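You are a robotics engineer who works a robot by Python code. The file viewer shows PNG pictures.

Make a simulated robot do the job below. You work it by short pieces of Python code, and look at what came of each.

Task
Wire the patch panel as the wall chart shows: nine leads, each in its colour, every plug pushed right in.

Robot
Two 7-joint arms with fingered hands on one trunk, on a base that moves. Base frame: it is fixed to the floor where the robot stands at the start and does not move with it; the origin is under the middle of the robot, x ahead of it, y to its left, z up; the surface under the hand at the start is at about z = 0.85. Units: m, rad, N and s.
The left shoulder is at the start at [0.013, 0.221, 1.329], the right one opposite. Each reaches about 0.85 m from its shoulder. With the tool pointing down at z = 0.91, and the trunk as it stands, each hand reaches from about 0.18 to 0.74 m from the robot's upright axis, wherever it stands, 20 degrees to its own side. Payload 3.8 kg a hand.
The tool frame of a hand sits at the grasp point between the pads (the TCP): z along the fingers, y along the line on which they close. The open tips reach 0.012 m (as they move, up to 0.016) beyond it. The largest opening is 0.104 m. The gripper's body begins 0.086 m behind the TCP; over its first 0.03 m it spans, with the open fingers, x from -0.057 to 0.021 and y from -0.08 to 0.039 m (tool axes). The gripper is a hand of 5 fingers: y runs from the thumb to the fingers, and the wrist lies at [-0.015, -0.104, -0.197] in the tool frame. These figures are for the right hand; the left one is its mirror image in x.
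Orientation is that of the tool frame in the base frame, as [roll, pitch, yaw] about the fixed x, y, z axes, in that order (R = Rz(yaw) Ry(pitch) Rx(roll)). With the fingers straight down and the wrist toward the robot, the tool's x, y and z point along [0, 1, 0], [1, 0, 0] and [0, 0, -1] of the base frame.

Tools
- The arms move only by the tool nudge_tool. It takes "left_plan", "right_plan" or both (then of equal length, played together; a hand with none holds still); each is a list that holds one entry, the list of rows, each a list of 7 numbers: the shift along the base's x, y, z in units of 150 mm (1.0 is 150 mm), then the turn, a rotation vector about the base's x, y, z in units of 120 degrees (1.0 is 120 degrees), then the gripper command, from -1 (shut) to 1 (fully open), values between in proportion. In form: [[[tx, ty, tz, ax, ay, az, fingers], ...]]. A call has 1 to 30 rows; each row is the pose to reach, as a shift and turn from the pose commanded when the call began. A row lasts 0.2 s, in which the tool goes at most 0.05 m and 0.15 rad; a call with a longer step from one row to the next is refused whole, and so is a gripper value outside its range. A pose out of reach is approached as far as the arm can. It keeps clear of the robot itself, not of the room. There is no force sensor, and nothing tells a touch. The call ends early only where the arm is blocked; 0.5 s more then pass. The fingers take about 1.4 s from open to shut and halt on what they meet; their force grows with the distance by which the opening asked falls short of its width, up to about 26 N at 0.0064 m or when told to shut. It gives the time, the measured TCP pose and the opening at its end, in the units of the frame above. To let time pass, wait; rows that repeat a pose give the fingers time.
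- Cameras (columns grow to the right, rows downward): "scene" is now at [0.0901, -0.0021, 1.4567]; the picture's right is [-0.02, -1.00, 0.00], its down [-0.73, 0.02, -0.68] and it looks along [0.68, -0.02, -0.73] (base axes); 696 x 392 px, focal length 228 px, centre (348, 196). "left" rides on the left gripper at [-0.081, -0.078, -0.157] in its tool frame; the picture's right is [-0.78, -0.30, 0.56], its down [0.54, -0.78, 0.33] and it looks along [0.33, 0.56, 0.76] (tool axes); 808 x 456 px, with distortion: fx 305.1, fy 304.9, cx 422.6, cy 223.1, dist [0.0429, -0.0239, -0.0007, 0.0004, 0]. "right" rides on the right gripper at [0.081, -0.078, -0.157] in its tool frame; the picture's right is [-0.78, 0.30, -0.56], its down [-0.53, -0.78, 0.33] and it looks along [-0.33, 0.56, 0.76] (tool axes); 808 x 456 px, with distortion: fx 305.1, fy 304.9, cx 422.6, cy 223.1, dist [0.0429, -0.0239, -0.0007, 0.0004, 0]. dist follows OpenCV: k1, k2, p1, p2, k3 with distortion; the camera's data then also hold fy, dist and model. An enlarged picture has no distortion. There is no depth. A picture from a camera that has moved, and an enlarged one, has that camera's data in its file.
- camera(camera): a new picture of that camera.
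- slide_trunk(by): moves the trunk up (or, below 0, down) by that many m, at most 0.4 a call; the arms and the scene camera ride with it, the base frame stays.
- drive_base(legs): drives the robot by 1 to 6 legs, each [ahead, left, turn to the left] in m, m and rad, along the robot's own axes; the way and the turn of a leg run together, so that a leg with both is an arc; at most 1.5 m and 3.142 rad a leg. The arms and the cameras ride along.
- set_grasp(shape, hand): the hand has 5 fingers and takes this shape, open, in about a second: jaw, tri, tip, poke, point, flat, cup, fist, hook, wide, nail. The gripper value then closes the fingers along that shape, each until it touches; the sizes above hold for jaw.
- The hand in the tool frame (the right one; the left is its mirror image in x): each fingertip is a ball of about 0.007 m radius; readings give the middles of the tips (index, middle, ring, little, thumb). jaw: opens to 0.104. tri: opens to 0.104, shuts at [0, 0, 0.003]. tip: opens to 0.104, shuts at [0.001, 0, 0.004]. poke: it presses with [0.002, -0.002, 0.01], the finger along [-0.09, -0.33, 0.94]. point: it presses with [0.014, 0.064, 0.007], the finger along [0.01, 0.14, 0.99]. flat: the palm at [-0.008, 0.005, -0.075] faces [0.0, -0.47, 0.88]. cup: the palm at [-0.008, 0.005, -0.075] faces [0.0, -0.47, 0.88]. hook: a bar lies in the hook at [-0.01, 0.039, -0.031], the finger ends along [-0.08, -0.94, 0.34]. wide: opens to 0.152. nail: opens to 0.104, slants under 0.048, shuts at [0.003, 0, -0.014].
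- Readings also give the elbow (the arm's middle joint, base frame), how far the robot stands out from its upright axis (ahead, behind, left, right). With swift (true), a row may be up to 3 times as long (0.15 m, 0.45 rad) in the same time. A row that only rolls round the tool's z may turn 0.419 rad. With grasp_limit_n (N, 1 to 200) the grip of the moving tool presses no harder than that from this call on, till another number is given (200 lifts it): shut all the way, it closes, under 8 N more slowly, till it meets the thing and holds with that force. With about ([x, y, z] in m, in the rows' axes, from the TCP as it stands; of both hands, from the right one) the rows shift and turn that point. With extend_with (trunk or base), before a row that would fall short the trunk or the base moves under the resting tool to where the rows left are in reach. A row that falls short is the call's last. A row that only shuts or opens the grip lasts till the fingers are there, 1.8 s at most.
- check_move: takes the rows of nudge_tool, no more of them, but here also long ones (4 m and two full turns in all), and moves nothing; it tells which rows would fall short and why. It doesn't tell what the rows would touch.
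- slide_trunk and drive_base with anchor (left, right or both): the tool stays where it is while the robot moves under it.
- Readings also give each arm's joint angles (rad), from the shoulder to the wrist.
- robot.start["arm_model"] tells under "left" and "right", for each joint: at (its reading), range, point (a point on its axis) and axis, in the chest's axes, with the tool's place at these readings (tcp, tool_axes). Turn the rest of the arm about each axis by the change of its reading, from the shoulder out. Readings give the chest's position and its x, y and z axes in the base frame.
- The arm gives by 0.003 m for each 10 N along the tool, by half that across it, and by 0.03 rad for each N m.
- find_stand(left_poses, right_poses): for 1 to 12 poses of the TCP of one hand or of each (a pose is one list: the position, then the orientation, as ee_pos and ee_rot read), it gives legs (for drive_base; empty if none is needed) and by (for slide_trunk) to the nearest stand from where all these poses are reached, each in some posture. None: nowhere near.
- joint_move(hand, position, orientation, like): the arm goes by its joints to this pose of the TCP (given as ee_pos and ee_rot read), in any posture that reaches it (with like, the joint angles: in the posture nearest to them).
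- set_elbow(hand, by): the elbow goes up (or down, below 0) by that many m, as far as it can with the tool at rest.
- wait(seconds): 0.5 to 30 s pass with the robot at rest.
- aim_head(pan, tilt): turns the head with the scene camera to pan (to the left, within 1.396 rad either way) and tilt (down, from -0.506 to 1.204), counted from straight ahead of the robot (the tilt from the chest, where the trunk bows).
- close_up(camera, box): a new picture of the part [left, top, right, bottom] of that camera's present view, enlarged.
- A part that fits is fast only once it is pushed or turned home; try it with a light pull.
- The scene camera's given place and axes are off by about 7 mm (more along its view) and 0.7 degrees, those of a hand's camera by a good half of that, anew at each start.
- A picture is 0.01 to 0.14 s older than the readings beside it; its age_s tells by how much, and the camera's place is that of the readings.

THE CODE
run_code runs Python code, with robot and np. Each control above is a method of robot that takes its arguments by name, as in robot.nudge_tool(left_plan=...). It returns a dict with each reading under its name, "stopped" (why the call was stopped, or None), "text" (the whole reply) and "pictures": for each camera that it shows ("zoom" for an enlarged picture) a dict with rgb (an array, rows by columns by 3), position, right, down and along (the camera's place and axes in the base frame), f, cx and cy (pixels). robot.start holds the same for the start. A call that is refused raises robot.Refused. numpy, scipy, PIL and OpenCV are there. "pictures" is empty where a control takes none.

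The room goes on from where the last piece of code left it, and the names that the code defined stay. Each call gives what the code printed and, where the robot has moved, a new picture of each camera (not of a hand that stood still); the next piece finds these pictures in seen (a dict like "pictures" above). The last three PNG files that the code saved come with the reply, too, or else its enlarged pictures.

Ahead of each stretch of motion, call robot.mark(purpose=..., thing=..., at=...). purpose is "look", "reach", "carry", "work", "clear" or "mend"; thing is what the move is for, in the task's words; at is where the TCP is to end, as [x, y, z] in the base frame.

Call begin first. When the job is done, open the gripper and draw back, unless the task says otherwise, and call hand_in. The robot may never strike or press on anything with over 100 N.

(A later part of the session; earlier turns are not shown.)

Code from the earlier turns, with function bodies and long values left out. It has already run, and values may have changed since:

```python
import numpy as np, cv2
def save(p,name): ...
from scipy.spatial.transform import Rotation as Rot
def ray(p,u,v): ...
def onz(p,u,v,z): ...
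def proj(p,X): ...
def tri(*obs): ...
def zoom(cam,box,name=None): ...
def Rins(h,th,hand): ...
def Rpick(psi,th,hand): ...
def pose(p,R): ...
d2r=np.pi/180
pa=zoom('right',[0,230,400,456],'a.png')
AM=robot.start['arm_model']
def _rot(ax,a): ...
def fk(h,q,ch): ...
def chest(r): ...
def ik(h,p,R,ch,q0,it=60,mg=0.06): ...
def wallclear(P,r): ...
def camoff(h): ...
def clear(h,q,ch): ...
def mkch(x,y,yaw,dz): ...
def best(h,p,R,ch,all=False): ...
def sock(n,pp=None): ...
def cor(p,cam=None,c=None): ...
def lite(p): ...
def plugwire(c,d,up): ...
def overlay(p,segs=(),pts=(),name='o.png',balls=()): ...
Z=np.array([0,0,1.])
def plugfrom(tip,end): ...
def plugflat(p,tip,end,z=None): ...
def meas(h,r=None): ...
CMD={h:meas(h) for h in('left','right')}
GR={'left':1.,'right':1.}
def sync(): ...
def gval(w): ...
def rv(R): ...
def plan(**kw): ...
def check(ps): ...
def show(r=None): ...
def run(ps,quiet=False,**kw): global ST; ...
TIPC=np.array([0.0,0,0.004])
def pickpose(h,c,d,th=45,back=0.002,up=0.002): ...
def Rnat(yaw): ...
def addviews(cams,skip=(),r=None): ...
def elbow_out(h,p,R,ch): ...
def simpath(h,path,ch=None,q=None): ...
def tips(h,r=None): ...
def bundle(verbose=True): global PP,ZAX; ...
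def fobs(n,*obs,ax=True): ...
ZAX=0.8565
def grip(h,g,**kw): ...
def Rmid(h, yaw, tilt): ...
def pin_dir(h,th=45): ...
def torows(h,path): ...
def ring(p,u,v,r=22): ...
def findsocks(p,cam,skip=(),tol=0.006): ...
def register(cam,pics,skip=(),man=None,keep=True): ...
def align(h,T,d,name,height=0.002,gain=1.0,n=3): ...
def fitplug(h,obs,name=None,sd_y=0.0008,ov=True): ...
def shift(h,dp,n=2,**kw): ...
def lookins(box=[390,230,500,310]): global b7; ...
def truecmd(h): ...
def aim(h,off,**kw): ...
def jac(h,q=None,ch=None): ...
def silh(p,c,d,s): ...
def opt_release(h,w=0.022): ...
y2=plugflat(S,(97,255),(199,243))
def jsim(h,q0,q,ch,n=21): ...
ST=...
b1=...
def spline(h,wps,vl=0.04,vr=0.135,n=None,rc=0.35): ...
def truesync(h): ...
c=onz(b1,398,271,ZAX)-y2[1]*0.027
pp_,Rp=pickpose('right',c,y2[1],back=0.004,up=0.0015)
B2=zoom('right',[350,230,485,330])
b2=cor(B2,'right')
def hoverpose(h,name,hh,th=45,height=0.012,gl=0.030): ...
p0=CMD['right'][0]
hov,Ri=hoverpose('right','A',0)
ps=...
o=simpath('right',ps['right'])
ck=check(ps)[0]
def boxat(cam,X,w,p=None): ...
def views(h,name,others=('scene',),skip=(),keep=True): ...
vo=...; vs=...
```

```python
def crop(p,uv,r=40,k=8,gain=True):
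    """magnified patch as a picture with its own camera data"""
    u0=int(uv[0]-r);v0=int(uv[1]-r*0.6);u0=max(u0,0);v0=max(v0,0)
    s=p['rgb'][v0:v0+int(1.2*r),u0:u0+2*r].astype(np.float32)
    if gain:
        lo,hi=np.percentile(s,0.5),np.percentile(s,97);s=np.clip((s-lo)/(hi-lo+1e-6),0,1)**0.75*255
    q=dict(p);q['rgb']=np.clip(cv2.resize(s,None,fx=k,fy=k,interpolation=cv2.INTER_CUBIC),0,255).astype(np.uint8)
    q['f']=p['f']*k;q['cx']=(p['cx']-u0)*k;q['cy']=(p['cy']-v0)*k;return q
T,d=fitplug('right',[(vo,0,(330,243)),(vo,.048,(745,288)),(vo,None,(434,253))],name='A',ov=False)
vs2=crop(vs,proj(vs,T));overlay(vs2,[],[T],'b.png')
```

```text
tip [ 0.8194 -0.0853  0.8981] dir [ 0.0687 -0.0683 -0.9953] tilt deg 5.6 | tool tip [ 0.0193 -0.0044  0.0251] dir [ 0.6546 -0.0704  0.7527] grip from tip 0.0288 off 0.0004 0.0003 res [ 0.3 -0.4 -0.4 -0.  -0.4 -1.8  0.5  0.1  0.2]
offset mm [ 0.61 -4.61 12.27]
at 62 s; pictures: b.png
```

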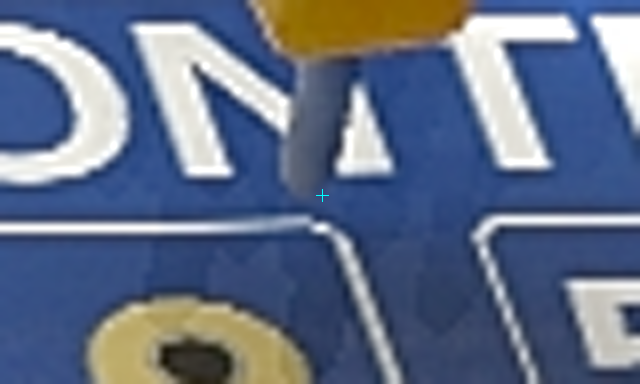

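```python
T,d=fitplug('right',[(vo,0,(330,243)),(vo,.048,(745,288)),(vo,None,(434,253)),(vs2,0,(303,198)),(vs2,None,(326,62))],name='A',ov=False)
INH={}
def hold(h,v,T,d):
    M=np.c_[v['right'],v['down'],v['along']];INH[h]=(M.T@(T-v['position']),M.T@d)
def held(h,v):
    M=np.c_[v['right'],v['down'],v['along']];return v['position']+M@INH[h][0],M@INH[h][1]
hold('right',vo,T,d)
def align(h,T,d,name,height=0.003,n=3):
    ax=np.cross(d,-Z);Rc=Rot.from_rotvec(ax/max(np.linalg.norm(ax),1e-9)*np.arccos(-d[2])).as_matrix()
    p,R=meas(h);CMD[h]=(truecmd(h),CMD[h][1])
    pn=sock(name)+height*Z+Rc@(p-T)
    print('lag',CMD[h][0]-p)
    return run(plan(**{h:[(pn+0.003*Z,Rc@CMD[h][1],None),(pn,None,None)]},vl=0.008,n=n))
robot.mark(purpose='work',thing='yellow plug into CONTROLLER A',at=list(map(float,sock('A')+0.018*Z)))
align('right',T,d,'A')
vo,vs=views('right','A',skip=['PWM','A'])
T,d=held('right',vo);print((T-sock('A'))*1e3,d,truecmd('right')-meas('right')[0])
overlay(vo,[],[T,sock('A')],'a.png');vs2=crop(vs,proj(vs,T));overlay(vs2,[],[T,sock('A')],'b.png')
```

```text
tip [ 0.8208 -0.0846  0.8972] dir [ 0.0111 -0.0928 -0.9956] tilt deg 5.4 | tool tip [ 0.0189 -0.0038  0.0267] dir [ 0.6954 -0.0953  0.7123] grip from tip 0.0296 off -0.0011 -0.0028 res [-0.2 -0.7 -0.3  0.2 -0.3 -0.8 -0.7 -1.2 -2.4 -1.3 -0.7  0. ]
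offset mm [ 2.06 -3.96 11.42]
lag [0.0008 0.0001 0.0008]
left pos [0.631  0.4815 1.0602] err mm [-0.3 -0.4 -0.3] rot err [0. 0. 0.] gap 0.0205 q [0.473, 1.101, 0.075, 1.955, 1.597, -1.58, -0.429] elbow [0.3219, 0.6675, 1.08]
right pos [ 0.812  -0.0812  0.9209] err mm [-1.6 -1.3 -0.4] rot err [ 0.004  0.001 -0.004] gap 0.0044 q [1.103, 0.897, -1.087, 1.286, 2.056, -0.74, -1.955] elbow [0.3606, -0.2529, 1.0961]
t 63.5 stopped None chest [0.1734, 0.1959, 1.1965]
right [[], ['DGND', 'C', 'D'], ['B', 'V5', 'V6', 'E', 'F']] dx [-0.6  0.7 -0.6 -1.4 -1.3 -0.2] rms mm 0.021
scene [['DGND', 'B', 'C', 'V5', 'V6', 'E', 'G1', 'G2', 'G3'], ['DGND', 'B', 'C', 'D', 'V5', 'V6', 'E', 'G2', 'G3', 'H']] dx [-0.1  0.4 -0.8  0.7  0.2  0.2] rms mm 0.033
[ 0.3233 -0.5635  2.6177] [ 0.0017 -0.0007 -1.    ] [0.0013 0.0016 0.0003]
at 63 s; pictures: scene, right, a.png, b.png
```

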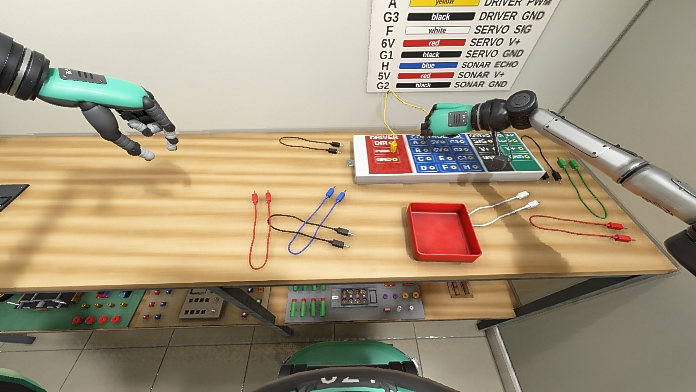

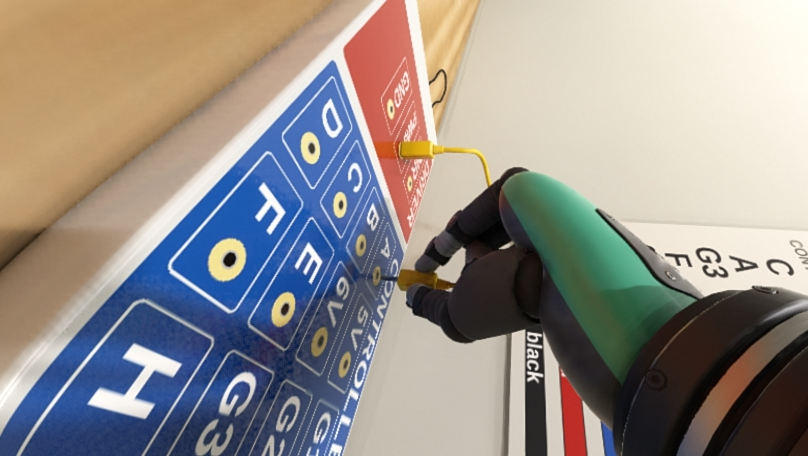

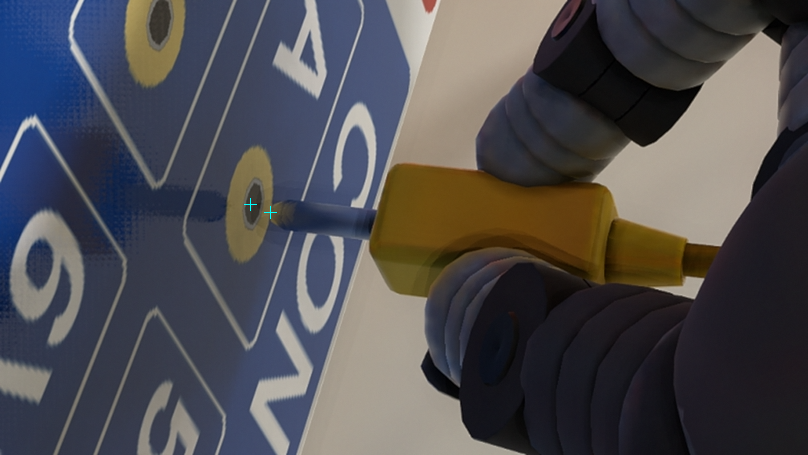

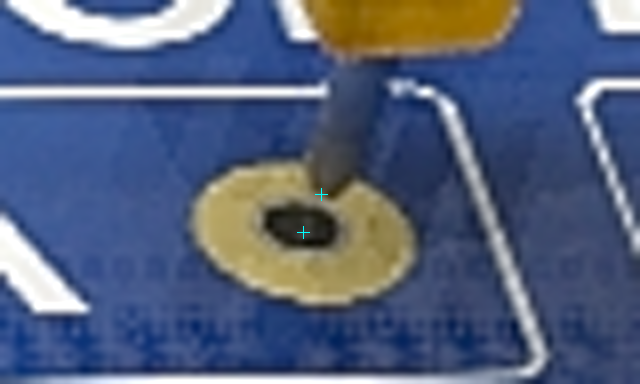

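```python
def givedir(h):
    J=jac(h)[:3];p=meas(h)[0];b=np.array(ST['robot x, y, heading']);ay=np.array([-np.sin(b[2]),np.cos(b[2]),0])
    jt=np.cross(ay,p-np.array([b[0],b[1],0.3]));v=(J[:,:6]*J[2,:6]).sum(1)+0.25*jt*jt[2];return v/v[2]
def fwd(h):
    z=CMD[h][1][:,2].copy();z[2]=0;return z/np.linalg.norm(z)
def push(h,name,T,over=0.011,gain=0.7):
    e=T-sock(name);p0,R_=CMD[h];p0=p0.copy();g=givedir(h);lat=-gain*np.array([e[0],e[1],0])
    p1=p0+lat-(e[2]+0.002)*Z
    seat=p0+lat-(e[2]+0.0145)*Z
    end=seat-over*g-0.0012*fwd(h)-0.0015*Z
    SEAT[h]=seat
    path=[(p0+lat*0.8-0.4*(e[2]+0.002)*Z,R_,-1),(p1,R_,-1)]+[(p1+(end-p1)*f,R_,-1) for f in(0.2,0.4,0.6,0.8,1)]
    print('give',g);return run({h:path})
SEAT={}
def wobble(h,amp=0.003,extra=0.0):
    c0=CMD[h][0]-extra*givedir(h);R_=CMD[h][1]
    return run({h:[(c0+amp*np.array([np.cos(a_),np.sin(a_),0]),R_,-1) for a_ in np.linspace(0,2*np.pi,6,endpoint=False)]+[(c0,R_,-1)]})
def seatview(h,name,skip=(),out='a.png',cam=None):
    cam=cam or h
    full=robot.camera(camera=cam)['pictures'][cam]
    ps_=[zoom(cam,boxat(cam,sock(name)+0.015*Z,135 if cam!='scene' else 116,full))]
    if cam==h: ps_+=[zoom(cam,[380,0,808,230]),zoom(cam,[380,226,808,456])] if h=='left' else [zoom(cam,[0,0,440,240]),zoom(cam,[0,216,440,456])]
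    v=register(cam,ps_,skip=list(skip)+[name],keep=False)[0]
    overlay(v,plugwire(sock(name)+0.013*Z,-Z,meas(h)[1][:,1]),[],out)
    if cam==h:
        T,d=held(h,v);print('virtual tip',((T-sock(name))*1e3).round(1),'lag',((truecmd(h)-meas(h)[0])*1e3).round(1))
    return v
DONE=['PWM']
push('right','A',T)
v=seatview('right','A',DONE)
```

```text
give [0.2102 0.0396 1.    ]
left pos [0.6292 0.4813 1.0601] err mm [-2.1 -0.6 -0.4] rot err [-0.001 -0.003 -0.   ] gap 0.0205 q [0.469, 1.1, 0.075, 1.955, 1.595, -1.578, -0.431] elbow [0.3219, 0.6675, 1.08]
right pos [ 0.8106 -0.0797  0.9033] err mm [ 0.7  0.4 11.6] rot err [ 0.01  -0.014 -0.006] gap 0.0031 q [1.065, 0.887, -1.093, 1.267, 2.098, -0.702, -2.026] elbow [0.3591, -0.2502, 1.0871]
t 65.4 stopped None chest [0.1715, 0.1965, 1.1961]
right [[], ['C', 'D'], ['B', 'V5', 'V6', 'E', 'F']] dx [ 0.3  1.1  0.7 -2.   0.1  0.8] rms mm 0.015
virtual tip [ -1.8   0.9 -15.1] lag [ -1.1  -0.1 -11.3]
at 65 s; pictures: scene, right, a.png
```

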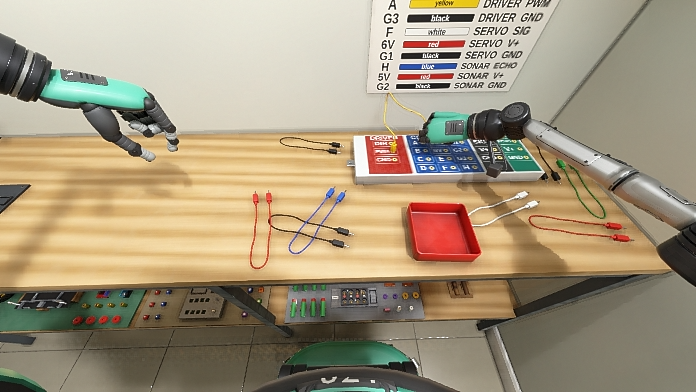

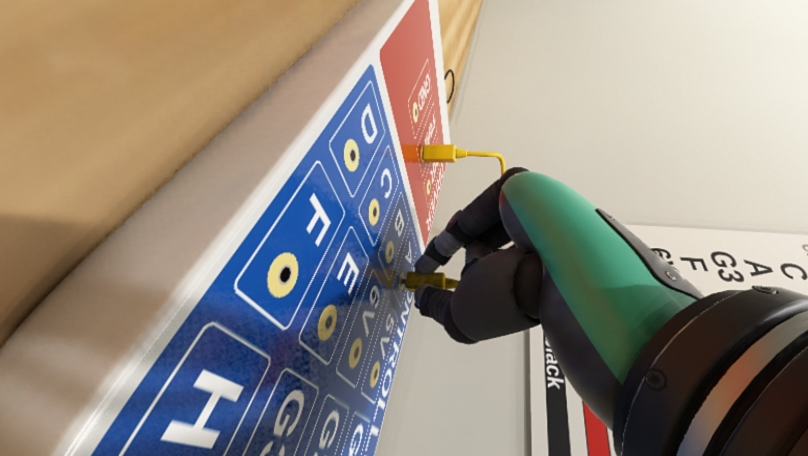

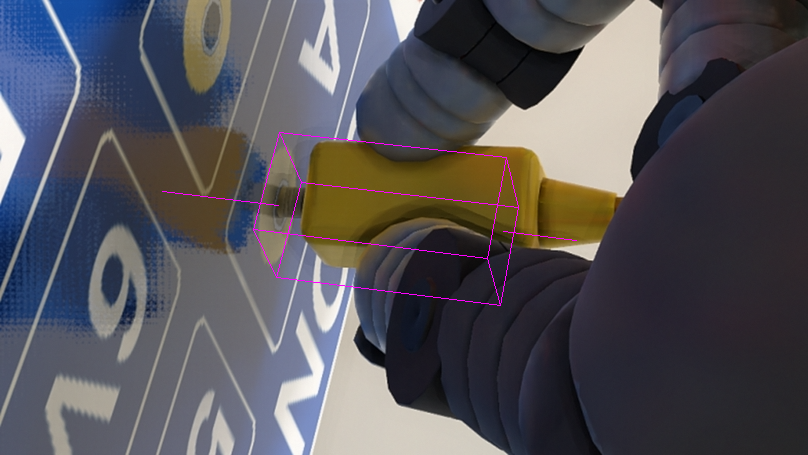

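```python
dn=v['down'].copy();dn[2]=0;dn/=np.linalg.norm(dn);print(dn,ST['right_fingertips'])
shift('right',0.003*dn,n=2)
v=seatview('right','A',DONE,out='b.png')
```

```text
[ 0.6049 -0.7963  0.    ] [[0.0015, 0.0083, 0.0035], [-0.0082, -0.0018, -0.059], [-0.0245, -0.0049, -0.0659], [-0.0368, -0.0053, -0.0713], [-0.0066, -0.0097, 0.0027]]
left pos [0.6297 0.4814 1.0602] err mm [-1.6 -0.5 -0.3] rot err [-0.001 -0.003 -0.   ] gap 0.0205 q [0.469, 1.1, 0.075, 1.955, 1.595, -1.578, -0.431] elbow [0.3219, 0.6675, 1.08]
right pos [ 0.8117 -0.0805  0.9014] err mm [0.  2.  9.7] rot err [ 0.009 -0.01  -0.006] gap 0.0029 q [1.065, 0.881, -1.091, 1.255, 2.1, -0.71, -2.032] elbow [0.3594, -0.2498, 1.0888]
t 66.1 stopped None chest [0.1721, 0.1966, 1.196]
right [[], ['C', 'D'], ['B', 'V5', 'V6', 'E', 'F']] dx [-0.1  1.1 -0.5 -1.8  0.4 -0.2] rms mm 0.024
virtual tip [ -1.6   0.2 -18.3] lag [-0.1 -1.4 -9.5]
at 66 s; pictures: scene, b.png
```

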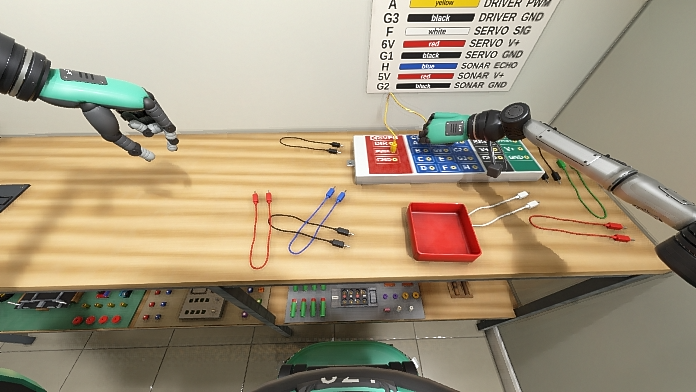

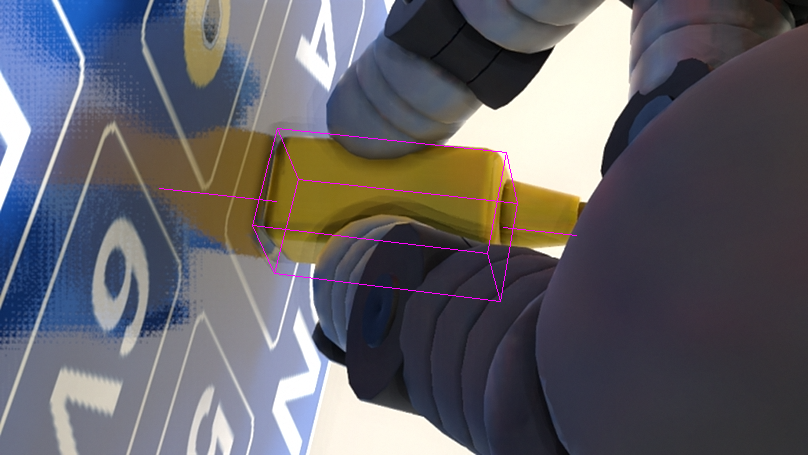

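```python
def push(h,name,T,over=0.011,gain=0.7):
    e=T-sock(name);p0,R_=CMD[h];p0=p0.copy();g=givedir(h);lat=-gain*np.array([e[0],e[1],0])
    p1=p0+lat-(e[2]+0.002)*Z
    seat=p0+lat-(e[2]+0.0145)*Z
    end=seat-over*g-0.0022*R_[:,1]-0.0015*Z
    SEAT[h]=seat
    path=[(p0+lat*0.8-0.4*(e[2]+0.002)*Z,R_,-1),(p1,R_,-1)]+[(p1+(end-p1)*f,R_,-1) for f in(0.2,0.4,0.6,0.8,1)]
    print('give',g);return run({h:path})
def pull(h): return aim(h,[0,0,0.0055],n=3)
pull('right');v=seatview('right','A',DONE);DONE.append('A')
```

```text
left pos [0.6323 0.4825 1.0598] err mm [ 1.   0.6 -0.7] rot err [0. 0. 0.] gap 0.0205 q [0.471, 1.1, 0.075, 1.955, 1.595, -1.58, -0.429] elbow [0.3219, 0.6675, 1.08]
right pos [ 0.8127 -0.0815  0.9051] err mm [ 0.9 -0.4 -1.6] rot err [-0.001  0.003 -0.003] gap 0.0029 q [1.082, 0.885, -1.098, 1.264, 2.075, -0.723, -1.997] elbow [0.362, -0.2487, 1.0917]
t 67.4 stopped None chest [0.1749, 0.1944, 1.1971]
right [[], ['DGND', 'C', 'D'], ['B', 'V5', 'V6', 'E', 'F']] dx [-0.4  1.   0.1 -2.2  0.7  0.6] rms mm 0.019
virtual tip [ -0.2  -1.1 -14.8] lag [-0.9  0.6  1.9]
at 67 s; pictures: scene, right, a.png
```

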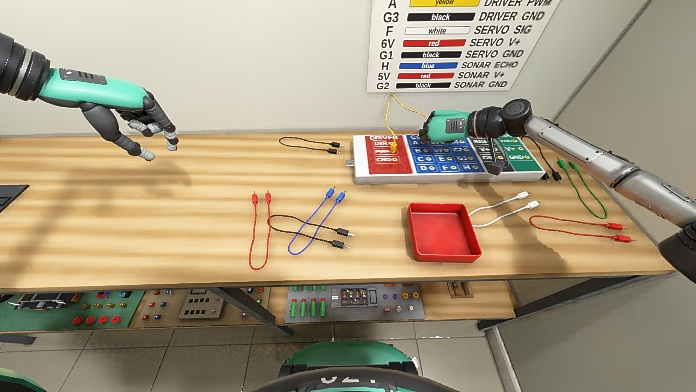

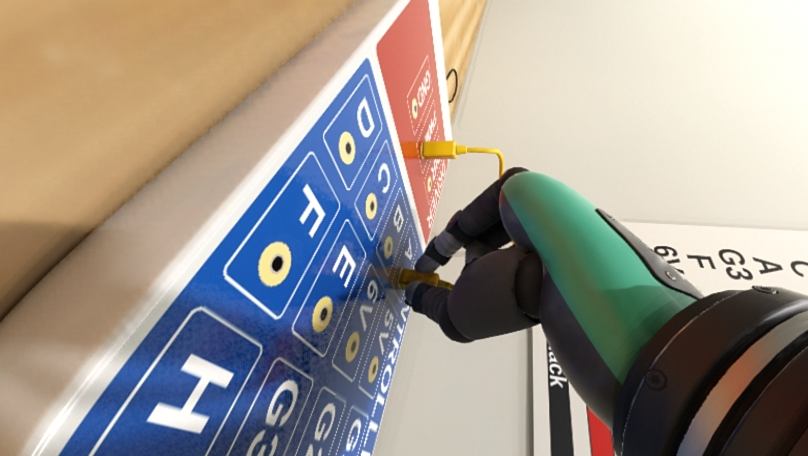

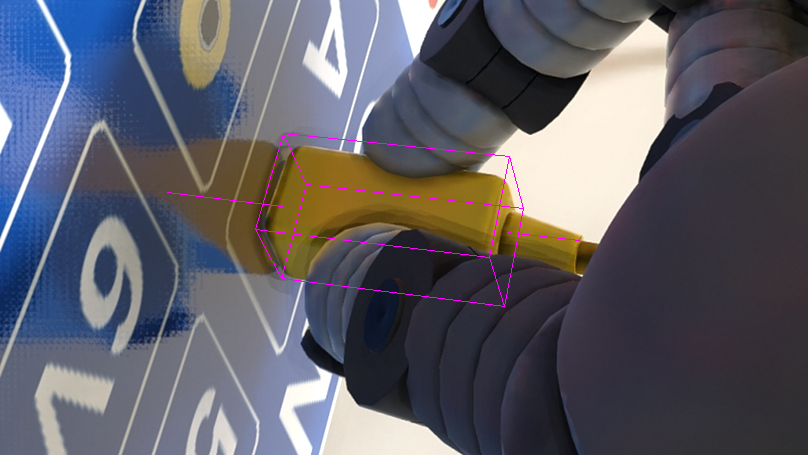

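```python
b=np.array(ST['robot x, y, heading']);Rb=Rot.from_euler('z',b[2]).as_matrix();chn=chest(ST)
CHL=(Rb.T@(chn[0]-[b[0],b[1],0]),Rb.T@chn[1])
def mkch(x,y,yaw):
    R=Rot.from_euler('z',yaw).as_matrix();return np.array([x,y,0])+R@CHL[0],R@CHL[1]
def wallclear(P,r):
    P=np.atleast_2d(P);fr=0.445+0.065*P[:,1]
    bench=np.where(P[:,0]>fr,P[:,2]-0.851,np.hypot(np.maximum(P[:,2]-0.851,0),fr-P[:,0]))
    return np.minimum(np.minimum(P[:,1]+0.49+0.062*P[:,0],0.915+0.062*P[:,1]-P[:,0]),bench)-r
def feas(h,p,R,ch):
    S_=[[1.0,0.2,-1.1,1.4,0.2,-1.1,0],[0.65,0.05,-0.3,1.3,-0.8,-1.7,2.4],[1.1,0.7,-1.1,1.3,1.9,-0.7,-1.8],[1.1,0.15,-1.2,1.1,1,-0.6,1],[0.8,0.8,-0.8,1.3,-1.5,-1.3,2.5],[0.7,0.3,-0.5,1.3,1.7,1.3,-0.7]]
    o=[]
    for s in S_:
        q,e=ik(h,np.array(p),R,ch,s,30)
        if e==0: o.append((clear(h,q,ch),q))
    if not o: return '--'
    c_,q=max(o,key=lambda t:t[0]);return '%.2f/e%.1f'%(c_,q[3])
PL=dict(blackfar=([.85,.175],-106),redL=([.675,.37],11),blue=([.668,.185],-33),blackL=([.545,.175],-112),white=([.61,-.305],-75),redR=([.5,-.455],-105),green=([.72,-.485],-12))
for base in[(0.18,0.0,-0.06),(0.18,-0.07,-0.06),(0.17,0.02,-0.3),(0.17,-0.05,-0.3)]:
    ch=mkch(*base);print(base)
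    for h in('left','right'): print('  pick',h,{n:feas(h,xy+[.8625],Rpick(a_*d2r,45*d2r,h),ch) for n,(xy,a_) in PL.items() if h=='left' or xy[1]<0})
    for hh in(0,15): print('  L',hh,{n:feas('left',*hoverpose('left',n,hh,height=-0.02),ch) for n in('DIR','DGND','V5','G1','H')})
    for hh in(0,-15): print('  R',hh,{n:feas('right',*hoverpose('right',n,hh,height=-0.02),ch) for n in('DIR','C','G3','SIG','ECHO','NGND')})
```

```text
(0.18, 0.0, -0.06)
  pick left {'blackfar': '0.08/e0.7', 'redL': '0.08/e2.1', 'blue': '0.08/e2.2', 'blackL': '0.08/e2.1', 'white': '0.04/e1.4', 'redR': '--', 'green': '--'}
  pick right {'white': '0.08/e1.4', 'redR': '0.01/e1.5', 'green': '0.08/e1.7'}
  L 0 {'DIR': '0.07/e1.5', 'DGND': '0.07/e1.8', 'V5': '0.07/e1.3', 'G1': '0.07/e1.1', 'H': '0.07/e1.6'}
  L 15 {'DIR': '0.07/e1.6', 'DGND': '0.07/e1.9', 'V5': '0.07/e1.3', 'G1': '0.07/e1.1', 'H': '0.07/e1.5'}
  R 0 {'DIR': '0.07/e1.4', 'C': '0.06/e1.8', 'G3': '-0.04/e1.8', 'SIG': '-0.01/e1.4', 'ECHO': '-0.03/e1.3', 'NGND': '0.01/e1.6'}
  R -15 {'DIR': '0.07/e1.4', 'C': '0.04/e1.9', 'G3': '-0.00/e1.9', 'SIG': '-0.03/e1.6', 'ECHO': '-0.02/e1.5', 'NGND': '0.05/e1.8'}
(0.18, -0.07, -0.06)
  pick left {'blackfar': '0.08/e0.3', 'redL': '0.08/e2.0', 'blue': '0.08/e2.3', 'blackL': '0.08/e2.0', 'white': '0.03/e1.7', 'redR': '0.04/e1.4', 'green': '--'}
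  pick right {'white': '0.08/e1.3', 'redR': '-0.02/e1.6', 'green': '0.06/e1.8'}
  L 0 {'DIR': '0.07/e1.6', 'DGND': '0.07/e1.9', 'V5': '0.07/e1.5', 'G1': '0.07/e1.3', 'H': '0.07/e1.8'}
  L 15 {'DIR': '0.07/e1.7', 'DGND': '0.07/e2.0', 'V5': '0.07/e1.5', 'G1': '0.07/e1.3', 'H': '0.07/e1.8'}
  R 0 {'DIR': '0.07/e1.2', 'C': '0.07/e1.7', 'G3': '-0.07/e1.8', 'SIG': '-0.04/e1.5', 'ECHO': '-0.08/e1.4', 'NGND': '0.01/e1.7'}
  R -15 {'DIR': '0.07/e1.2', 'C': '0.02/e1.8', 'G3': '-0.06/e1.9', 'SIG': '-0.04/e1.6', 'ECHO': '-0.10/e1.6', 'NGND': '-0.13/e1.9'}
(0.17, 0.02, -0.3)
  pick left {'blackfar': '0.08/e1.1', 'redL': '0.08/e2.2', 'blue': '0.08/e2.4', 'blackL': '0.08/e2.2', 'white': '0.03/e1.5', 'redR': '0.05/e1.1', 'green': '--'}
  pick right {'white': '0.08/e1.0', 'redR': '0.07/e1.2', 'green': '0.08/e1.4'}
  L 0 {'DIR': '0.07/e1.7', 'DGND': '0.07/e2.0', 'V5': '0.07/e1.5', 'G1': '0.07/e1.3', 'H': '0.07/e1.7'}
  L 15 {'DIR': '0.07/e1.8', 'DGND': '0.07/e2.0', 'V5': '0.07/e1.5', 'G1': '0.07/e1.3', 'H': '0.07/e1.7'}
  R 0 {'DIR': '0.07/e1.0', 'C': '0.07/e1.5', 'G3': '0.06/e1.5', 'SIG': '0.06/e1.0', 'ECHO': '0.01/e0.7', 'NGND': '-0.01/e1.2'}
  R -15 {'DIR': '0.07/e1.1', 'C': '0.07/e1.6', 'G3': '0.04/e1.6', 'SIG': '0.06/e1.2', 'ECHO': '0.04/e1.1', 'NGND': '-0.01/e1.5'}
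(0.17, -0.05, -0.3)
  pick left {'blackfar': '0.08/e0.9', 'redL': '0.08/e2.1', 'blue': '0.08/e2.4', 'blackL': '0.08/e2.1', 'white': '0.02/e1.8', 'redR': '0.05/e1.5', 'green': '--'}
  pick right {'white': '0.08/e0.9', 'redR': '0.03/e1.3', 'green': '0.05/e1.5'}
  L 0 {'DIR': '0.07/e1.8', 'DGND': '0.07/e2.0', 'V5': '0.07/e1.6', 'G1': '0.07/e1.5', 'H': '0.07/e1.9'}
  L 15 {'DIR': '0.07/e1.8', 'DGND': '0.07/e2.1', 'V5': '0.07/e1.6', 'G1': '0.07/e1.5', 'H': '0.07/e1.9'}
  R 0 {'DIR': '0.07/e0.8', 'C': '0.07/e1.5', 'G3': '0.03/e1.5', 'SIG': '0.02/e1.1', 'ECHO': '-0.01/e1.0', 'NGND': '-0.07/e1.4'}
  R -15 {'DIR': '0.07/e0.9', 'C': '0.06/e1.5', 'G3': '0.03/e1.7', 'SIG': '-0.01/e1.3', 'ECHO': '-0.01/e1.2', 'NGND': '-0.06/e1.6'}
at 67 s; pictures: none, as the robot has not moved
```

```python
pa_=cor(pa,'right')
for zz in(0.1,0.2):
    O=np.array([onz(pa_,*uv,zz) for uv in[(0,275),(85,262),(100,254),(128,266),(250,297),(395,351),(412,348),(430,356),(456,400),(470,410),(470,440)]]);print(zz,O[:,:2].round(3).tolist())
    O2=np.r_[O,O*[1,-1,1]];W=O2@Rot.from_euler('z',-0.3).as_matrix().T+[0.16,0.03,0];print('gap to shelf',(0.465+0.062*W[:,1]-W[:,0]).min())
robot.mark(purpose='clear',thing='yellow plug in CONTROLLER A',at=[0.66,-0.06,1.03])
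grip('right',gval(0.022),quiet=True);truesync('right')
p0,R_=CMD['right']
ps=plan(right=[(p0-0.06*R_[:,2],None,None),([0.66,-0.03,1.02],Rins(0,45*d2r,'right'),gval(0.035))])
o=simpath('right',ps['right']);ck=check(ps)[0];print(len(o),ck[:100],o[-1],min(x[2] for x in o))
S=cor(zoom('scene',[235,175,351,275],'a.png'),'scene');Lz=cor(zoom('left',[470,170,600,260],'b.png'),'left')
```

```text
0.1 [[0.172, 0.265], [0.205, 0.212], [0.216, 0.207], [0.213, 0.175], [0.219, 0.044], [0.208, -0.151], [0.217, -0.168], [0.214, -0.196], [0.175, -0.261], [0.168, -0.287], [0.136, -0.308]]
gap to shelf 0.04760227559963809
0.2 [[0.189, 0.232], [0.219, 0.184], [0.23, 0.179], [0.227, 0.15], [0.232, 0.03], [0.222, -0.148], [0.23, -0.164], [0.228, -0.189], [0.192, -0.249], [0.186, -0.272], [0.156, -0.291]]
gap to shelf 0.04036069549083793
7 every row is in reach
right fingertips at the last pose, as now bent (base frame): [[0.663, -0.011,  (array([ 1.2184,  1.3869, -1.1662,  2.1418,  1.6925, -0.6281, -1.2814]), 0.0, np.float64(0.11598411577386993), array([ 0.2557, -0.3149,  1.1685])) 0.08101962071903071
at 69 s; pictures: scene, right, a.png, b.png
```

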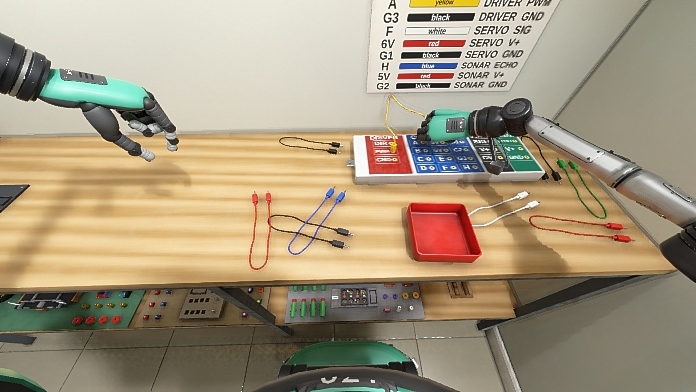

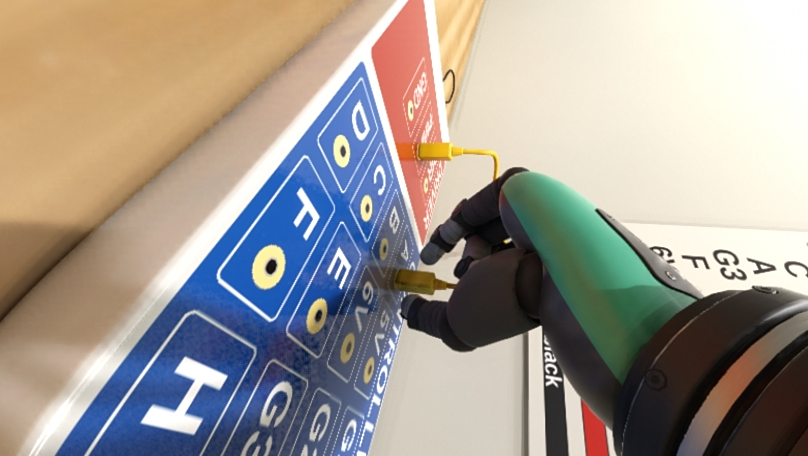

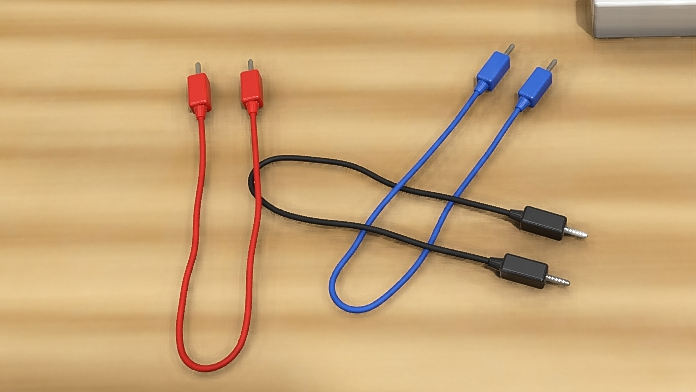

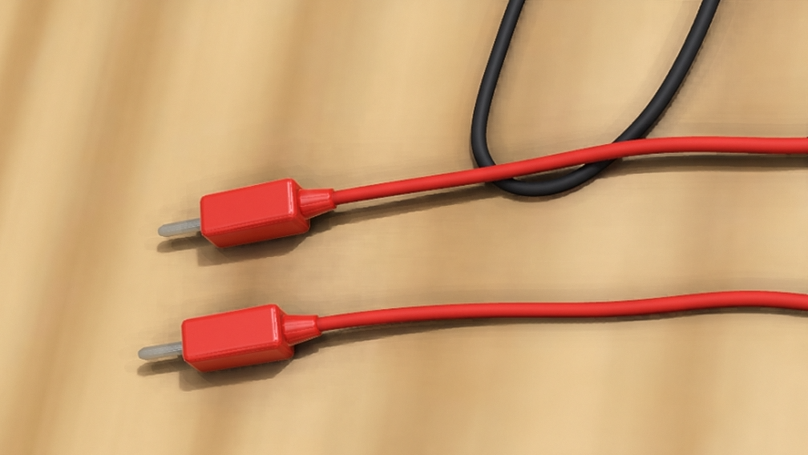

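```python
def nullscan(h,p,R,ch,q0):
    q0,e=ik(h,np.array(p),R,ch,q0,60)
    if e>0: return []
    m=AM[h];out=[q0]
    for sg in(1,-1):
        q=q0.copy();prev=None
        for k in range(40):
            n=np.linalg.svd(jac(h,q,ch))[2][-1]
            if prev is None: n=n*sg
            elif n@prev<0: n=-n
            prev=n;qn=q+0.12*n
            if (qn>m['hi']-.06).any() or (qn<m['lo']+.06).any(): break
            q,e=ik(h,np.array(p),R,ch,qn,10)
            if e>0: break
            out=out+[q] if sg==1 else [q]+out
    return out
def scanrep(h,p,R,ch,q0,lab=''):
    o=nullscan(h,p,R,ch,q0);ok=[q for q in o if clear(h,q,ch)>0.025]
    E=[fk(h,q,ch)[2][3] for q in ok];E=[e for e in E if e[2]<1.2]
    print(lab,len(o),'good elbow z',[round(float(e[2]),2) for e in E][::2],'y',[round(float(e[1]),2) for e in E][::2])
STAND=(0.16,0.03,-0.3);ch=mkch(*STAND);qr=[1.0,0.5,-0.9,1.5,1.6,-0.8,-1.2]
for n in('G3','SV','ECHO','NGND'):
    for hh in(0,-20): scanrep('right',*hoverpose('right',n,hh),ch,qr,f'{n} {hh}')
for p,hh in(([0.6,0.05,0.99],10),([0.6,0.05,0.99],-20),([0.62,0.15,0.99],10),([0.62,0.15,0.99],-10),([0.64,-0.1,0.99],-20)):
    scanrep('right',p,Rins(hh*d2r,45*d2r,'right'),ch,qr,f'{p} {hh}')
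```

```text
G3 0 36 good elbow z [0.97, 0.96, 0.96, 0.96, 0.97, 0.98, 1.0, 1.02, 1.04, 1.06] y [-0.17, -0.2, -0.23, -0.26, -0.29, -0.32, -0.34, -0.37, -0.39, -0.4]
G3 -20 49 good elbow z [0.94, 0.95, 0.97, 0.99, 1.01, 1.03, 1.06] y [-0.24, -0.28, -0.31, -0.34, -0.37, -0.39, -0.4]
SV 0 36 good elbow z [1.03, 1.02, 1.01, 1.0, 1.0, 1.0, 1.01, 1.02, 1.03, 1.05, 1.06, 1.08, 1.1] y [-0.19, -0.2, -0.22, -0.25, -0.27, -0.29, -0.32, -0.34, -0.36, -0.37, -0.39, -0.4, -0.41]
SV -20 41 good elbow z [0.98, 0.97, 0.97, 0.97, 0.97, 0.99, 1.0, 1.02, 1.04, 1.06] y [-0.18, -0.2, -0.23, -0.26, -0.29, -0.32, -0.35, -0.37, -0.39, -0.41]
ECHO 0 53 good elbow z [] y []
ECHO -20 39 good elbow z [1.05, 1.03, 1.02, 1.01, 1.01, 1.01, 1.01, 1.02, 1.03, 1.05, 1.06, 1.08, 1.1, 1.19] y [-0.2, -0.21, -0.23, -0.25, -0.27, -0.29, -0.31, -0.34, -0.35, -0.37, -0.39, -0.4, -0.41, -0.41]
NGND 0 40 good elbow z [] y []
NGND -20 42 good elbow z [0.99, 0.98, 0.97, 0.96, 0.96, 0.97, 0.98, 0.99, 1.01] y [-0.18, -0.2, -0.23, -0.26, -0.29, -0.32, -0.34, -0.37, -0.39]
[0.6, 0.05, 0.99] 10 56 good elbow z [0.95, 0.97, 1.0, 1.03, 1.06, 1.09, 1.13, 1.16, 1.19] y [-0.25, -0.29, -0.31, -0.34, -0.36, -0.37, -0.38, -0.38, -0.37]
[0.6, 0.05, 0.99] -20 40 good elbow z [0.95, 0.97, 1.0, 1.03, 1.07, 1.1, 1.14, 1.18] y [-0.23, -0.26, -0.28, -0.3, -0.32, -0.33, -0.33, -0.33]
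[0.62, 0.15, 0.99] 10 48 good elbow z [0.96, 0.97, 0.99, 1.02, 1.05, 1.08, 1.12, 1.15, 1.19] y [-0.16, -0.19, -0.22, -0.24, -0.26, -0.28, -0.29, -0.29, -0.29]
[0.62, 0.15, 0.99] -10 30 good elbow z [0.96, 0.98, 1.0, 1.03, 1.06, 1.1, 1.14, 1.18] y [-0.15, -0.18, -0.21, -0.23, -0.24, -0.25, -0.25, -0.25]
[0.64, -0.1, 0.99] -20 42 good elbow z [0.94, 0.95, 0.98, 1.0, 1.03] y [-0.27, -0.31, -0.34, -0.37, -0.39]
at 69 s; pictures: none, as the robot has not moved
```

```python
r1=plugflat(S,(250,59),(253,112));r2=plugflat(S,(198,62),(202,118));print(plugflat(Lz,(158,232),(333,199)),plugflat(Lz,(138,354),(318,324)))
truesync('left')
pp_,Rp=pickpose('left',*r1,back=0.004,up=0.003)
p0,R_=CMD['right'];CATCH=np.array([0.62,0.0,1.0]);RC=Rins(-10*d2r,45*d2r,'right')
psr=spline('right',[(p0-0.06*R_[:,2],None,None),(CATCH,RC,gval(0.04))],n=24)
psl=spline('left',[([0.66,0.42,1.02],Rnat(20),None),(pp_+0.09*Z,Rp,gval(0.02))],n=24)
ps=dict(left=psl,right=psr);print(len(psl),len(psr),[c[:80] for c in check(ps)])
for h in ps:
    o=simpath(h,ps[h]);print(h,o[-1],min(x[2] for x in o));q=o[-1][0]
    b=np.array(ST['robot x, y, heading']);cl=[]
    for f in np.linspace(0,1,10):
        ch=mkch(*(b+(np.array(STAND)-b)*f));q,e=ik(h,ps[h][-1][0],ps[h][-1][1],ch,q);cl.append(round(clear(h,q,ch),3))
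    print('after drive',q.round(2),e,cl,fk(h,q,ch)[2][3])
```

```text
centre [0.6749 0.3579 0.8564] heading 9.6 len 0.0454
centre [0.6742 0.3908 0.8564] heading 12.1 len 0.0482
centre [0.6738 0.3592 0.8564] heading 10.3 len 0.0470
centre [0.6739 0.3927 0.8564] heading 11.5 len 0.0477
(array([0.6738, 0.3592, 0.8564]), array([0.984, 0.178, 0.   ])) (array([0.6739, 0.3927, 0.8564]), array([0.9799, 0.1996, 0.    ]))
24 24 ['every row is in reach\nleft fingertips at the last pose, as now bent (base frame)', 'every row is in reach\nright fingertips at the last pose, as now bent (base frame']
left (array([ 1.0231,  0.832 , -1.269 ,  2.0904,  0.243 , -1.9471,  2.942 ]), 0.07375409351013199, np.float64(0.12044405432343559), array([0.4203, 0.5972, 1.0693])) 0.12044405432343559
after drive [-0.28  1.32  0.03  2.36  0.26 -1.91  2.94] 0.0 [np.float64(0.121), np.float64(0.141), np.float64(0.16), np.float64(0.163), np.float64(0.17), np.float64(0.16), np.float64(0.151), np.float64(0.144), np.float64(0.137), np.float64(0.127)] [0.3538 0.4996 1.1169]
right (array([ 1.1727,  1.4194, -1.2188,  2.3875,  1.0592, -0.6048, -0.5841]), 0.0, np.float64(0.11366863897512368), array([ 0.2461, -0.3166,  1.1679])) 0.07275794457054777
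after drive [ 1.24  0.49 -1.33  2.11  0.68 -0.99 -0.32] 0.0 [np.float64(0.113), np.float64(0.101), np.float64(0.091), np.float64(0.083), np.float64(0.077), np.float64(0.072), np.float64(0.068), np.float64(0.065), np.float64(0.063), np.float64(0.061)] [ 0.3411 -0.3751  1.0894]
at 69 s; pictures: scene
```

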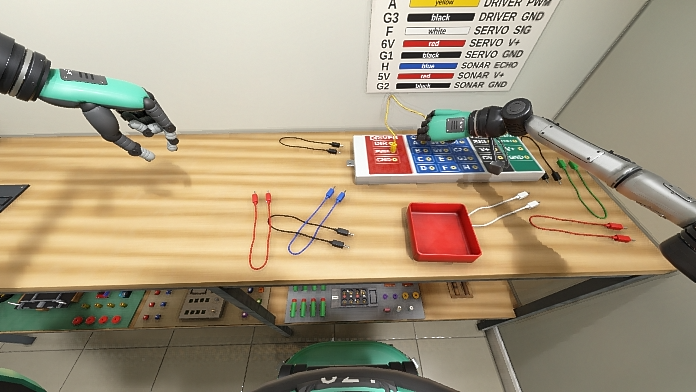

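```python
psr=spline('right',[(p0-0.06*R_[:,2],None,None),(CATCH,RC,gval(0.04))],n=13)
psl=spline('left',[([0.67,0.38,1.0],Rnat(25),None)],n=13)
robot.mark(purpose='reach',thing='left red lead, first plug',at=list(map(float,pp_)))
run(dict(left=psl,right=psr))
def legto(x,y,yaw):
    b=np.array(ST['robot x, y, heading']);dyaw=yaw-b[2];dv=Rot.from_euler('z',-b[2]).apply([x-b[0],y-b[1],0])[:2]
    if abs(dyaw)>1e-4:
        s,c=np.sin(dyaw)/dyaw,(1-np.cos(dyaw))/dyaw;dv=np.linalg.solve(np.array([[s,-c],[c,s]]),dv)
    return [float(dv[0]),float(dv[1]),float(dyaw)]
leg=legto(*STAND);print(leg)
ST=robot.drive_base(legs=[leg],anchor='both');sync();show();print(ST['robot x, y, heading'],ST['stands out'])
```

```text
left pos [0.6702 0.3806 1.    ] err mm [0.2 0.6 0. ] rot err [-0.001 -0.001 -0.   ] gap 0.0205 q [0.796, 0.735, -0.579, 2.157, 0.464, -1.963, 1.159] elbow [0.4055, 0.5856, 1.0334]
right pos [ 0.6201 -0.0008  0.9982] err mm [ 0.1 -0.8 -1.8] rot err [-0.    -0.003 -0.005] gap 0.0375 q [1.152, 1.426, -1.201, 2.395, 1.051, -0.604, -0.578] elbow [0.2436, -0.3174, 1.1676]
t 72.1 stopped None chest [0.1739, 0.1957, 1.1958]
[0.019203435383816768, -0.1626947083140798, -0.23399999999999999]
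left pos [0.6691 0.3881 1.    ] err mm [0. 0. 0.] rot err [0. 0. 0.] gap 0.0205 q [-0.246, 0.946, 0.674, 2.236, 0.682, -1.695, 0.813] elbow [0.3089, 0.485, 1.0376]
right pos [0.6194 0.0053 0.9982] err mm [0. 0. 0.] rot err [0. 0. 0.] gap 0.0375 q [1.241, 0.503, -1.326, 2.108, 0.684, -0.983, -0.325] elbow [0.3398, -0.3689, 1.0902]
t 76.2 stopped None chest [0.1629, 0.0382, 1.1976]
[0.1673, 0.0387, -0.297] [0.463, 0.379, 0.545, 0.394]
at 76 s; pictures: scene, right, left
```

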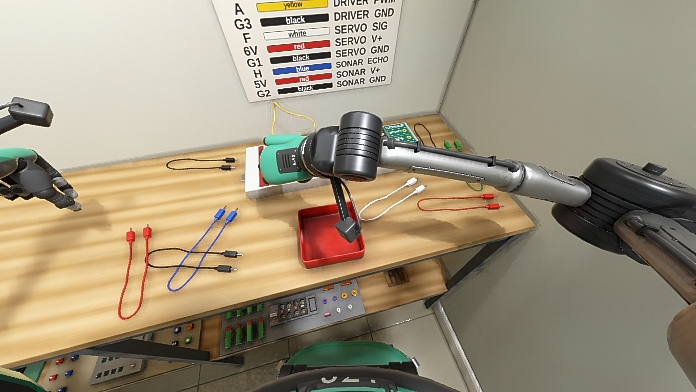

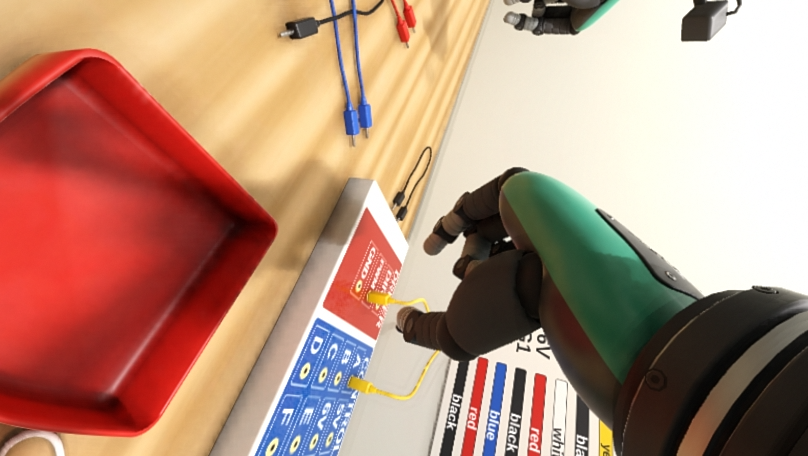

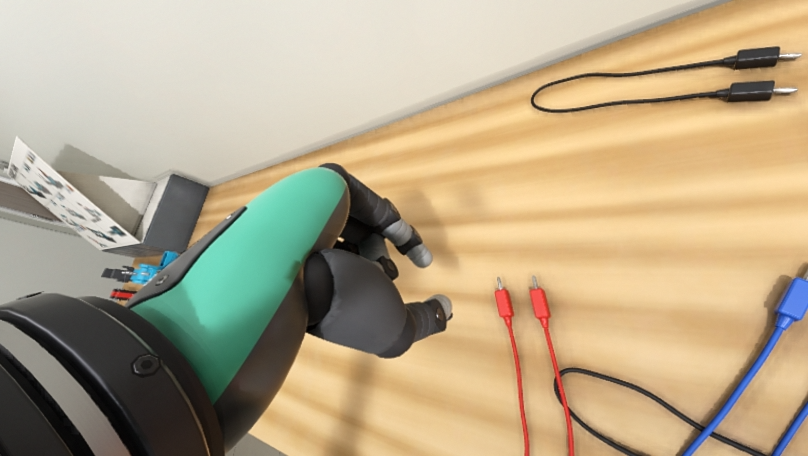

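```python
Lz=cor(zoom('left',[465,265,585,335],'a.png'),'left')
overlay(Lz,plugwire(*r1,Z)+plugwire(*r2,Z),name='a.png')
truesync('left')
ps=plan(left=[(pp_+0.03*Z,Rp,None)])
def tell(ps):
    ok=True
    for (h,p),c in zip(ps.items(),check(ps)):
        o=simpath(h,p);k=int(np.argmin([x[2] for x in o]))
        print(h,len(p),'rows |',c.split('\n')[0][:260],'| sim err %.3f clear %.3f at %d'%(max(x[1] for x in o),o[k][2],k),o[k][3],'end q',o[-1][0].round(2),'elbow',o[-1][3])
        ok&=c.startswith('every') and o[k][2]>0.012
    return ok
tell(ps)
for q in nullscan('left',pp_,Rp,chest(ST),[0.3,0.5,0.2,2.1,-0.5,-1.6,2.2])[::3]: print(q.round(2),fk('left',q,chest(ST))[2][3],round(clear('left',q,chest(ST)),3))
```

```text
left 12 rows | every row is in reach | sim err 0.000 clear 0.108 at 11 [0.2488 0.3549 0.9255] end q [-0.2   0.36  0.11  2.25 -0.55 -1.67  2.21] elbow [0.2488 0.3549 0.9255]
[-0.08 -0.28  0.36  2.18 -0.89 -1.21  1.84] [0.2226 0.1769 0.9103] -0.07
[-0.16 -0.05  0.25  2.18 -0.79 -1.37  1.99] [0.2203 0.2438 0.9042] -0.007
[-0.21  0.18  0.15  2.18 -0.67 -1.52  2.16] [0.2284 0.31   0.9121] 0.059
[-0.23  0.42  0.07  2.18 -0.53 -1.64  2.33] [0.246  0.3702 0.9328] 0.08
[-0.24  0.65 -0.03  2.18 -0.38 -1.73  2.52] [0.2711 0.4203 0.9642] 0.08
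[-0.21  0.87 -0.13  2.18 -0.21 -1.79  2.71] [0.3012 0.4577 1.0028] 0.08
[-0.14  1.07 -0.27  2.18 -0.05 -1.81  2.9 ] [0.3328 0.4811 1.044 ] 0.08
at 76 s; pictures: scene, a.png
```

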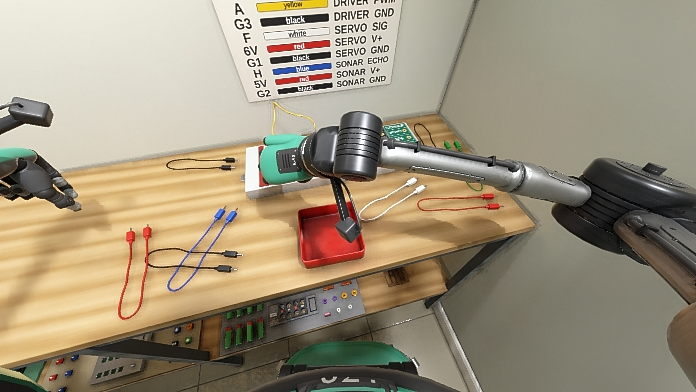

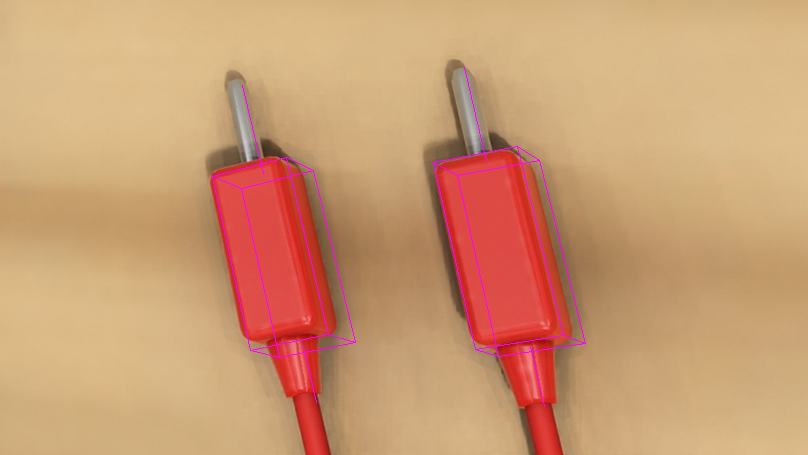

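```python
r1=plugflat(Lz,(459,68),(536,404))
def descend(h,pl,via=(),th=45,back=0.004,up=0.0035,w=0.02,go=True):
    truesync(h);pp,R=pickpose(h,*pl,th=th,back=back,up=up)
    a_=spline(h,list(via)+[(pp+0.028*Z,R,gval(w))]);g=gval(w)
    a_=[(p,R_,g) for p,R_,_ in a_]+[(pp+dz*Z,R,g) for dz in(0.016,0.006,0.0)]
    ps={h:a_}
    if tell(ps) and go:
        run(ps);v=cor(zoom(h,[360,230,495,330] if h=='left' else [350,230,485,330]),h)
        overlay(v,plugwire(*pl,Z),balls=[(t,.007) for t in tips(h)],name='a.png');print(tips(h));return v
v=descend('left',r1)
```

```text
centre [0.675  0.3589 0.8564] heading 9.2 len 0.0476
left 15 rows | every row is in reach | sim err 0.000 clear 0.081 at 14 [0.238  0.3525 0.9253] end q [-0.23  0.34  0.1   2.19 -0.58 -1.59  2.27] elbow [0.238  0.3525 0.9253]
left pos [0.6679 0.3574 0.8626] err mm [-0.4 -0.4 -0.2] rot err [-0.002 -0.001 -0.002] gap 0.0209 q [-0.237, 0.335, 0.106, 2.196, -0.579, -1.59, 2.26] elbow [0.2356, 0.3478, 0.9249]
right pos [0.6194 0.0056 0.9983] err mm [0.  0.3 0.1] rot err [0. 0. 0.] gap 0.0375 q [1.241, 0.503, -1.326, 2.108, 0.684, -0.983, -0.325] elbow [0.3398, -0.3689, 1.0902]
t 79.5 stopped None chest [0.163, 0.0386, 1.1974]
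(array([0.6681, 0.3738, 0.859 ]), array([0.673 , 0.3401, 0.8602]))
at 80 s; pictures: scene, left, a.png
```

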